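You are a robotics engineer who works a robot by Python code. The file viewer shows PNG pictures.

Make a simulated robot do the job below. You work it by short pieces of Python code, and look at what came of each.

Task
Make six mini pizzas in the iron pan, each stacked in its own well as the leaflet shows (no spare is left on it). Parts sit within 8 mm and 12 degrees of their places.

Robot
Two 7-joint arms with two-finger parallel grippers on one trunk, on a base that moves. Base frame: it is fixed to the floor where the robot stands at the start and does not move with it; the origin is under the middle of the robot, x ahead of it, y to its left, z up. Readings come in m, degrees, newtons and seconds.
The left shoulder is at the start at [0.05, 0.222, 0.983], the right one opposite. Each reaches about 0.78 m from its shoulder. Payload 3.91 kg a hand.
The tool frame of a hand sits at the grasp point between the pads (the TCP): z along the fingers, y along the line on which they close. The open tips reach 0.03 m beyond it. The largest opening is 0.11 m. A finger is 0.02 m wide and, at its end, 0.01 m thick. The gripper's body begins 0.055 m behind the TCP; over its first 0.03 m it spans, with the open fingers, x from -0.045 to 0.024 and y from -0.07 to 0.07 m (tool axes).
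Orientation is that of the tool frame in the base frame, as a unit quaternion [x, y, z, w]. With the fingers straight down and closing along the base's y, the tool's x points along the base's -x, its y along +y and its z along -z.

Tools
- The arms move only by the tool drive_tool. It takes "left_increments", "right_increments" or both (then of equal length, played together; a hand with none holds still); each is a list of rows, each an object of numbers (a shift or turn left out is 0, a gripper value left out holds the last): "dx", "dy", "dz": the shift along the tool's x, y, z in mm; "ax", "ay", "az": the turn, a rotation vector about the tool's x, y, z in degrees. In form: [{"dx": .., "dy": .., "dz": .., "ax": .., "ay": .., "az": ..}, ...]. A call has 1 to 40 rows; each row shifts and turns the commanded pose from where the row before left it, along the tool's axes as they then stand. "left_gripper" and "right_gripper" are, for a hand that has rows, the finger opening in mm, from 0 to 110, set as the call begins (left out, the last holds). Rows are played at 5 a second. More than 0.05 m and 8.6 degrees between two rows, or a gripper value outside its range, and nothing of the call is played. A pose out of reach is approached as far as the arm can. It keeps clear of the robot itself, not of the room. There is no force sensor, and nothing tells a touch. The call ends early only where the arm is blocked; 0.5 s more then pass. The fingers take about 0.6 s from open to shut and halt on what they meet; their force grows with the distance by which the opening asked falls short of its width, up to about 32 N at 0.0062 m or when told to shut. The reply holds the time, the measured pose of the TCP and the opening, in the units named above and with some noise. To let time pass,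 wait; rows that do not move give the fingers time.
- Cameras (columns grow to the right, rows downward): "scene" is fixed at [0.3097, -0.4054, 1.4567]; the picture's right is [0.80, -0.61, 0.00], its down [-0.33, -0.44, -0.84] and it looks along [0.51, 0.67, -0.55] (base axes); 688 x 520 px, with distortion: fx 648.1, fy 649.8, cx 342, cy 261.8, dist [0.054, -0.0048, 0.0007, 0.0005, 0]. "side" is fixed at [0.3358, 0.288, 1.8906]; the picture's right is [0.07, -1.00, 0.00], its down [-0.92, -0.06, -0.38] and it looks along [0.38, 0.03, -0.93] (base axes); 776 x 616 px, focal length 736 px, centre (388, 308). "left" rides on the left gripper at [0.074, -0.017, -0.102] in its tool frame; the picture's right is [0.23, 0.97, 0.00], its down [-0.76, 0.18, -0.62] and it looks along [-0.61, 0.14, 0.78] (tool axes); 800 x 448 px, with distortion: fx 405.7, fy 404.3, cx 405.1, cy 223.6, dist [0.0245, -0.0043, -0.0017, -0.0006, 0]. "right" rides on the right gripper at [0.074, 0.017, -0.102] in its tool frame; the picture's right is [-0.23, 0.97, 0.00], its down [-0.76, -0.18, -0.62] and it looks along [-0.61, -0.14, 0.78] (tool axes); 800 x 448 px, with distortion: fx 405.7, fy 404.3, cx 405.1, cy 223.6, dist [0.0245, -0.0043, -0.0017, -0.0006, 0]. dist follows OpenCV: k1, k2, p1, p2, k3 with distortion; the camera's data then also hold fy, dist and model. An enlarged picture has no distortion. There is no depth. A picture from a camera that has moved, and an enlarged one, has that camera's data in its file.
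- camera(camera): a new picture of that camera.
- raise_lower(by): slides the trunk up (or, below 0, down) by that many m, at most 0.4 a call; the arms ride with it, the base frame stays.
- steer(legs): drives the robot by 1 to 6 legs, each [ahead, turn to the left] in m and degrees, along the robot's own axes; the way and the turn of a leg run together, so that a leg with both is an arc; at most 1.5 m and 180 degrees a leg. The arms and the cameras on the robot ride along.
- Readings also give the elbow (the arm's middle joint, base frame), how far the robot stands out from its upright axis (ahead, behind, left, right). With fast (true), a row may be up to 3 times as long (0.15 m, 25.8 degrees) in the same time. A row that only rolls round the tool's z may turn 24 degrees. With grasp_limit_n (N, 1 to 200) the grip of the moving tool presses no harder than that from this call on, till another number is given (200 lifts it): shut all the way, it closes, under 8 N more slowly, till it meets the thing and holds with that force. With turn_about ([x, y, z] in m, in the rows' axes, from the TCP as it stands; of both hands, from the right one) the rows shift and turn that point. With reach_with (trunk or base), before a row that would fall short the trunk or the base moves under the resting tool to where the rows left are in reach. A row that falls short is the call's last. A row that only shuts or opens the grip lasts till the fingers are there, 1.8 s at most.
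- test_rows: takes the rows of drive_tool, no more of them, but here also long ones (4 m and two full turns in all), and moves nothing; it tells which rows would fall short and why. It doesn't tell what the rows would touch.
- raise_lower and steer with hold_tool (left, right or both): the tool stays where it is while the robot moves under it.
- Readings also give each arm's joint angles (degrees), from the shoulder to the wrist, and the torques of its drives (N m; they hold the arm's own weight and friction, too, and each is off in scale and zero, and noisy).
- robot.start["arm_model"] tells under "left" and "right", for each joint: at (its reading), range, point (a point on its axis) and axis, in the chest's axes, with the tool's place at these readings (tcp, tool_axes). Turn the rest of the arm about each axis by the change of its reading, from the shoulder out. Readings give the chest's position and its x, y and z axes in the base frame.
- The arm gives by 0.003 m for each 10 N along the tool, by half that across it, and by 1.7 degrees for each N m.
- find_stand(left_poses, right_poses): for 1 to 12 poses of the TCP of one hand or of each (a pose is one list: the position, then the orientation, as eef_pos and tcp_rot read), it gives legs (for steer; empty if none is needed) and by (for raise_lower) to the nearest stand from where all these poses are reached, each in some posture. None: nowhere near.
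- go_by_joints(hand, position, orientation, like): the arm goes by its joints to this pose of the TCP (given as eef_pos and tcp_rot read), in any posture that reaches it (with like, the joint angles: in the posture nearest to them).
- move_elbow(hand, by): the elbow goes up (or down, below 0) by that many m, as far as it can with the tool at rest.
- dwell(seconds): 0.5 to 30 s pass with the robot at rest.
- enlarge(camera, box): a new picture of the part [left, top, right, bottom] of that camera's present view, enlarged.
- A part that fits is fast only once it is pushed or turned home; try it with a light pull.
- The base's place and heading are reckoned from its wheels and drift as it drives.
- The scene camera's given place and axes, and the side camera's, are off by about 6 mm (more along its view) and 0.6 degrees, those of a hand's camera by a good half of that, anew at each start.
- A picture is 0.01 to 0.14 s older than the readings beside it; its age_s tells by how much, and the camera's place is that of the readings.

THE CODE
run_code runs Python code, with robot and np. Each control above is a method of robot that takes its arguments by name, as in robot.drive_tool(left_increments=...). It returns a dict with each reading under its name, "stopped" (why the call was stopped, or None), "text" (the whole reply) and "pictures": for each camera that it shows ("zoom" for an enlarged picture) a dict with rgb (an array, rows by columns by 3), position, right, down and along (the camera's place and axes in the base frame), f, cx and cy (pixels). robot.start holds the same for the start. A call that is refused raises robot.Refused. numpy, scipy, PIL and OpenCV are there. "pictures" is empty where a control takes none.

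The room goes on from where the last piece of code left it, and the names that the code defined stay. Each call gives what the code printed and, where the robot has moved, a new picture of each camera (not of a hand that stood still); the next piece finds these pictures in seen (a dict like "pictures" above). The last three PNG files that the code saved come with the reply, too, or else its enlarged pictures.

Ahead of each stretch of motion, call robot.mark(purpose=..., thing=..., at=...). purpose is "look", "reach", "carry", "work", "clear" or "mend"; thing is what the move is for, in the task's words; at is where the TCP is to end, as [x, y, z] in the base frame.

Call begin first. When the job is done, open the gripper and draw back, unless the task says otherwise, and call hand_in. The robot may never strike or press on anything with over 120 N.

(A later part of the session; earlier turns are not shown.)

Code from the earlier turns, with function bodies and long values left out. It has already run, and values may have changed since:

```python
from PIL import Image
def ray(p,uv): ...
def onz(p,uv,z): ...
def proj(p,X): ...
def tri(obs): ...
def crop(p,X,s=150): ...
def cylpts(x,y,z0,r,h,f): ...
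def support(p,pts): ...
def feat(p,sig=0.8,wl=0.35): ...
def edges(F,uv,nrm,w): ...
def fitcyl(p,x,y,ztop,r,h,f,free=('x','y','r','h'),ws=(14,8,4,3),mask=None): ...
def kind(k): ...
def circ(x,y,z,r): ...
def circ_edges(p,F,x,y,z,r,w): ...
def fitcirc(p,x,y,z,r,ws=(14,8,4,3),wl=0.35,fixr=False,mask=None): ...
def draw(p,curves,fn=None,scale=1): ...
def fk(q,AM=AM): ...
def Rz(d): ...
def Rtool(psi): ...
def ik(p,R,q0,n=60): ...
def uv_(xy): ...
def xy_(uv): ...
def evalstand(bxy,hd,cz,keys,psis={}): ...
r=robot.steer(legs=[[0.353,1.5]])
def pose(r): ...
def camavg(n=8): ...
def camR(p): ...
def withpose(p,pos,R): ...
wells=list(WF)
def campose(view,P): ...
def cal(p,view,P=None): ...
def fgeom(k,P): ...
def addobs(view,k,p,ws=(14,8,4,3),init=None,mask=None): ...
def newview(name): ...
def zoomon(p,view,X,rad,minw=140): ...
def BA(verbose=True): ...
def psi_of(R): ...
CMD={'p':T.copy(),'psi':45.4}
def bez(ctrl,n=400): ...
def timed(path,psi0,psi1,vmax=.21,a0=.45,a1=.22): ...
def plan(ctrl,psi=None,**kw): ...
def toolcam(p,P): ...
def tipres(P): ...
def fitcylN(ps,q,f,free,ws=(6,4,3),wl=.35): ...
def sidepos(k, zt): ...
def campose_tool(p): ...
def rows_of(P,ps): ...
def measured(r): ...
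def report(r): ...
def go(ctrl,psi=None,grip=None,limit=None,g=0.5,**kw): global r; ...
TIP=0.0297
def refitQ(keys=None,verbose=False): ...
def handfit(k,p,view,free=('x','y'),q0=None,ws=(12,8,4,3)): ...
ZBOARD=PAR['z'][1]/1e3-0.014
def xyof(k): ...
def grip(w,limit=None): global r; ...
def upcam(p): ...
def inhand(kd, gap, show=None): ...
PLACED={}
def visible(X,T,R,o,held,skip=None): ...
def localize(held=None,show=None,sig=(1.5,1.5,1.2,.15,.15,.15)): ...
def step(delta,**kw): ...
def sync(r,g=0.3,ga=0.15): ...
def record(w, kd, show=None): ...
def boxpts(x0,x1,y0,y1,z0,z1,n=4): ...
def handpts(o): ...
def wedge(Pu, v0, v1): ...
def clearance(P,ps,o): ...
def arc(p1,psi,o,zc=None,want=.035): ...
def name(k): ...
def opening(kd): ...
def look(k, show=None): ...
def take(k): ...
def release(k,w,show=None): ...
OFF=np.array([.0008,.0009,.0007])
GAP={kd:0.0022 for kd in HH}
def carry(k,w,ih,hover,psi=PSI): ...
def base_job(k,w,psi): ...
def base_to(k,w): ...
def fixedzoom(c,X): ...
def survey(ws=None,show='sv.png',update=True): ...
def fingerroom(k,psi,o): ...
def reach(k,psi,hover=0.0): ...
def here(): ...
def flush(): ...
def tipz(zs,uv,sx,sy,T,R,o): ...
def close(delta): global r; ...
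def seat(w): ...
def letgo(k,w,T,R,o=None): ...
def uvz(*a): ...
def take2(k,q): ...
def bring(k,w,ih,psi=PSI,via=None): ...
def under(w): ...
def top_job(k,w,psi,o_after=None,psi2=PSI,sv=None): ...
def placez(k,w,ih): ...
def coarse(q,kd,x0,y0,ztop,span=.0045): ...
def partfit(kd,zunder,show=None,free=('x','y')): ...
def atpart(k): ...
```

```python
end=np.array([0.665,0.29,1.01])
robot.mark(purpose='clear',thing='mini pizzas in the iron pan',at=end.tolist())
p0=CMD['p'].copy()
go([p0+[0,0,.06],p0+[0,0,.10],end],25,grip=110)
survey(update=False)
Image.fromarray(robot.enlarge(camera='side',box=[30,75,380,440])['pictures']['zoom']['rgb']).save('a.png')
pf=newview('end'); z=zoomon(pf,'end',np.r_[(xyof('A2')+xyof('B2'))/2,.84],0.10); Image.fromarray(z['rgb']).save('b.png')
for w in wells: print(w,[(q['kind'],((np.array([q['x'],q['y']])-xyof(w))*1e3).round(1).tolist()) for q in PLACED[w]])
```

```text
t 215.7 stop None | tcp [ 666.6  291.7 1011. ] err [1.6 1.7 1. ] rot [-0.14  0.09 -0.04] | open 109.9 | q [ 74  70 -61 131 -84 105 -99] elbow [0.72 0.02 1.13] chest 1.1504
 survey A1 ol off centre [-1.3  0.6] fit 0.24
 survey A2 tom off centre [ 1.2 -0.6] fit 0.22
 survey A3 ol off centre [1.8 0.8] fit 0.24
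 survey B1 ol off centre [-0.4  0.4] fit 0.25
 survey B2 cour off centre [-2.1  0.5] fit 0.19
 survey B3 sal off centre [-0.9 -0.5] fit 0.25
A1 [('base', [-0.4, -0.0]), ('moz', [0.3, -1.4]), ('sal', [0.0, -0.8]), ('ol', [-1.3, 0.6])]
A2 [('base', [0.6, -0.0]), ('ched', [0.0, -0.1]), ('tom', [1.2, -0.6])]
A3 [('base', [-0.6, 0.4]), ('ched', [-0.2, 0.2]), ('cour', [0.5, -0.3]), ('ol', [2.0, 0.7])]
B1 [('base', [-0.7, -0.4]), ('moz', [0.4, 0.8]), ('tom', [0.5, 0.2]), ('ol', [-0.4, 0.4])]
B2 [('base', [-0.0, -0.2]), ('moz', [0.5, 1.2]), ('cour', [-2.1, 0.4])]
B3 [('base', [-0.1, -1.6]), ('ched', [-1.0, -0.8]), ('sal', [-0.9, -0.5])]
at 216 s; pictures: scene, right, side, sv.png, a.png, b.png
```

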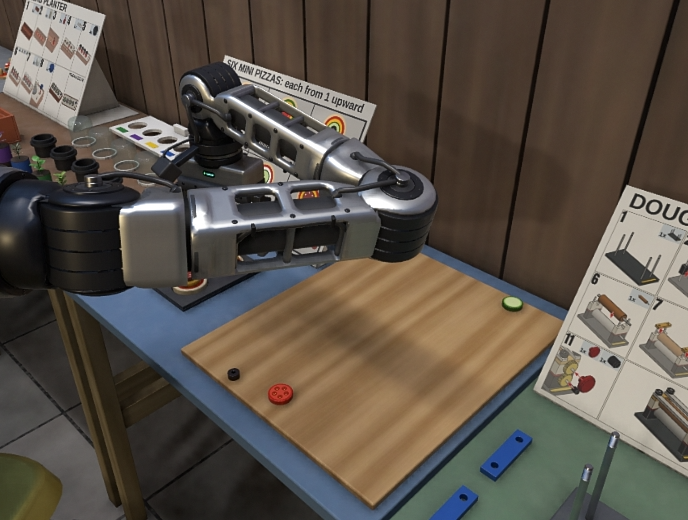

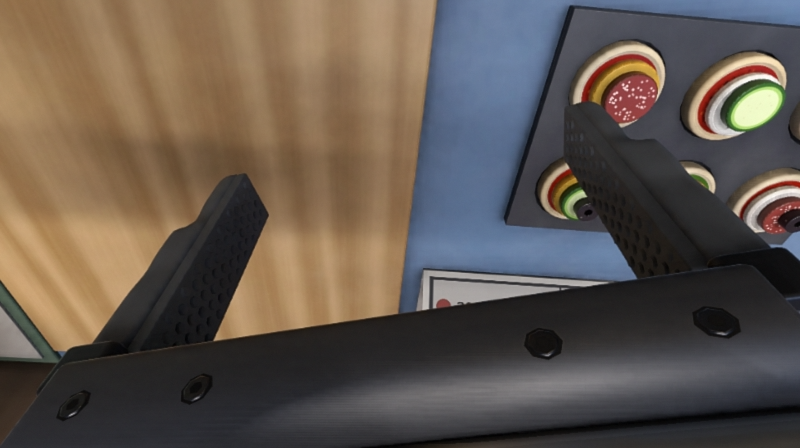

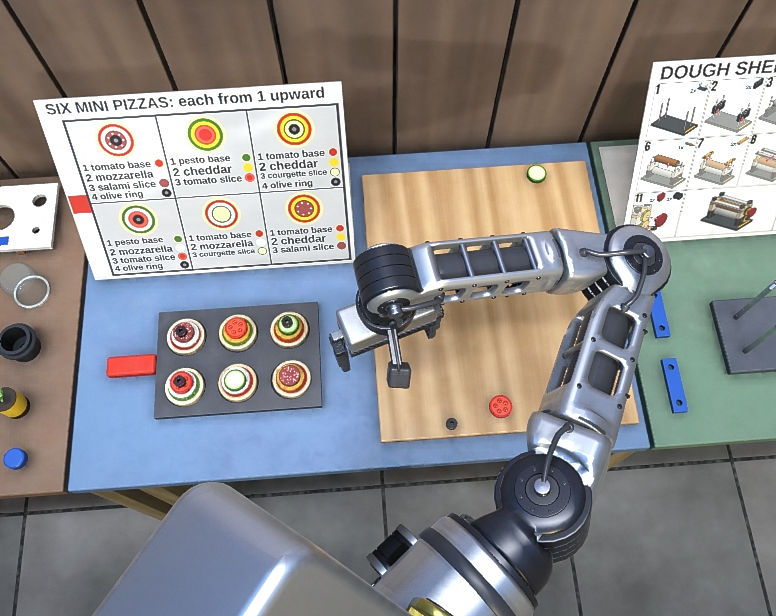

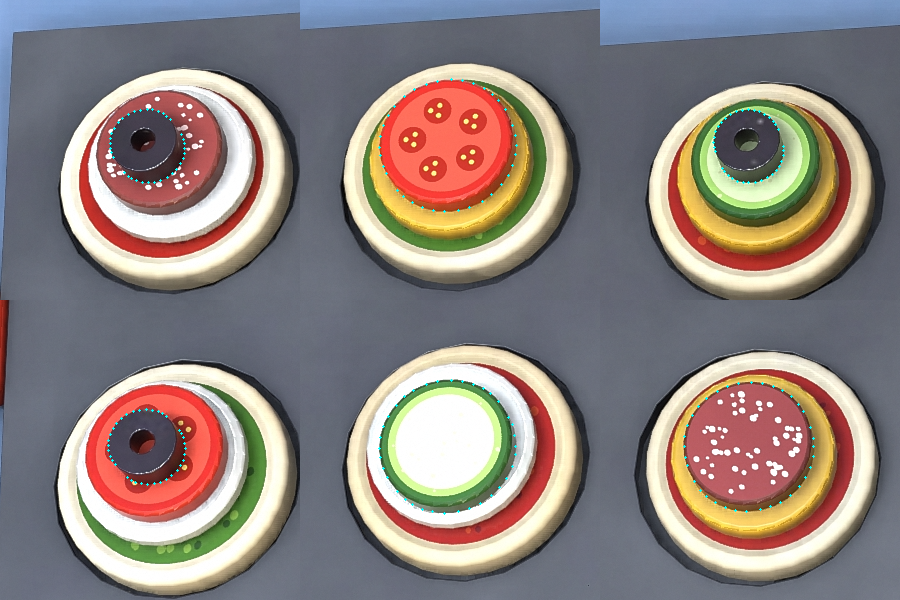

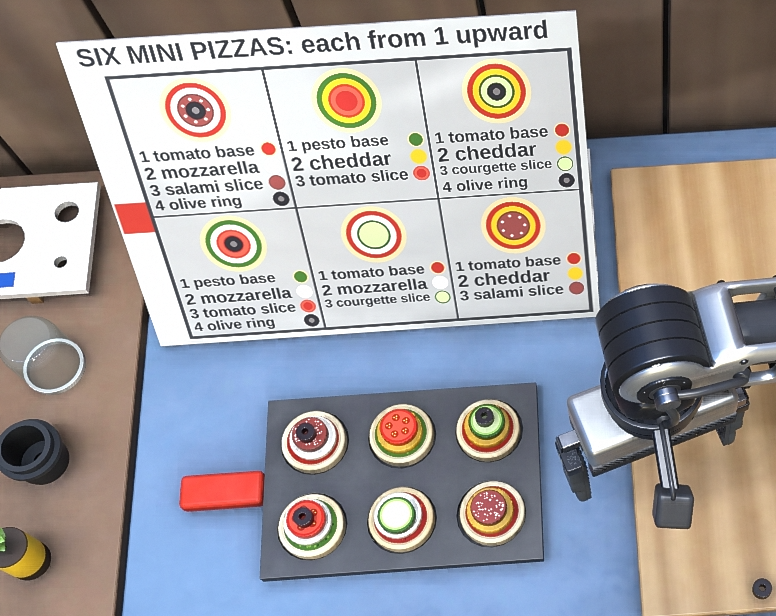

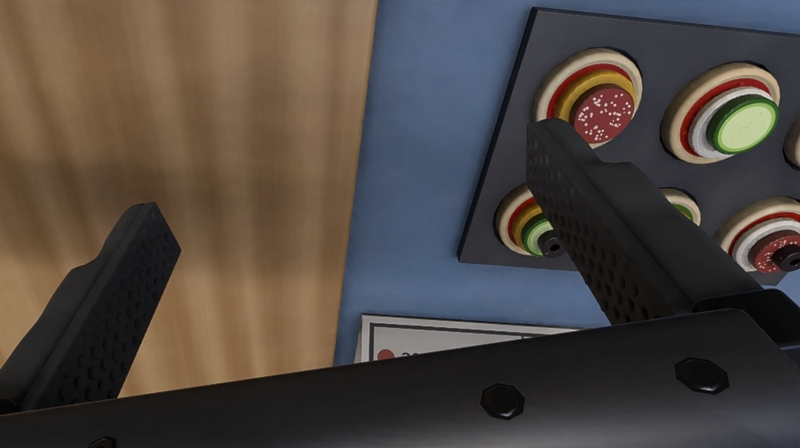

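Request:
hand_in()

```text
Handed in.
```

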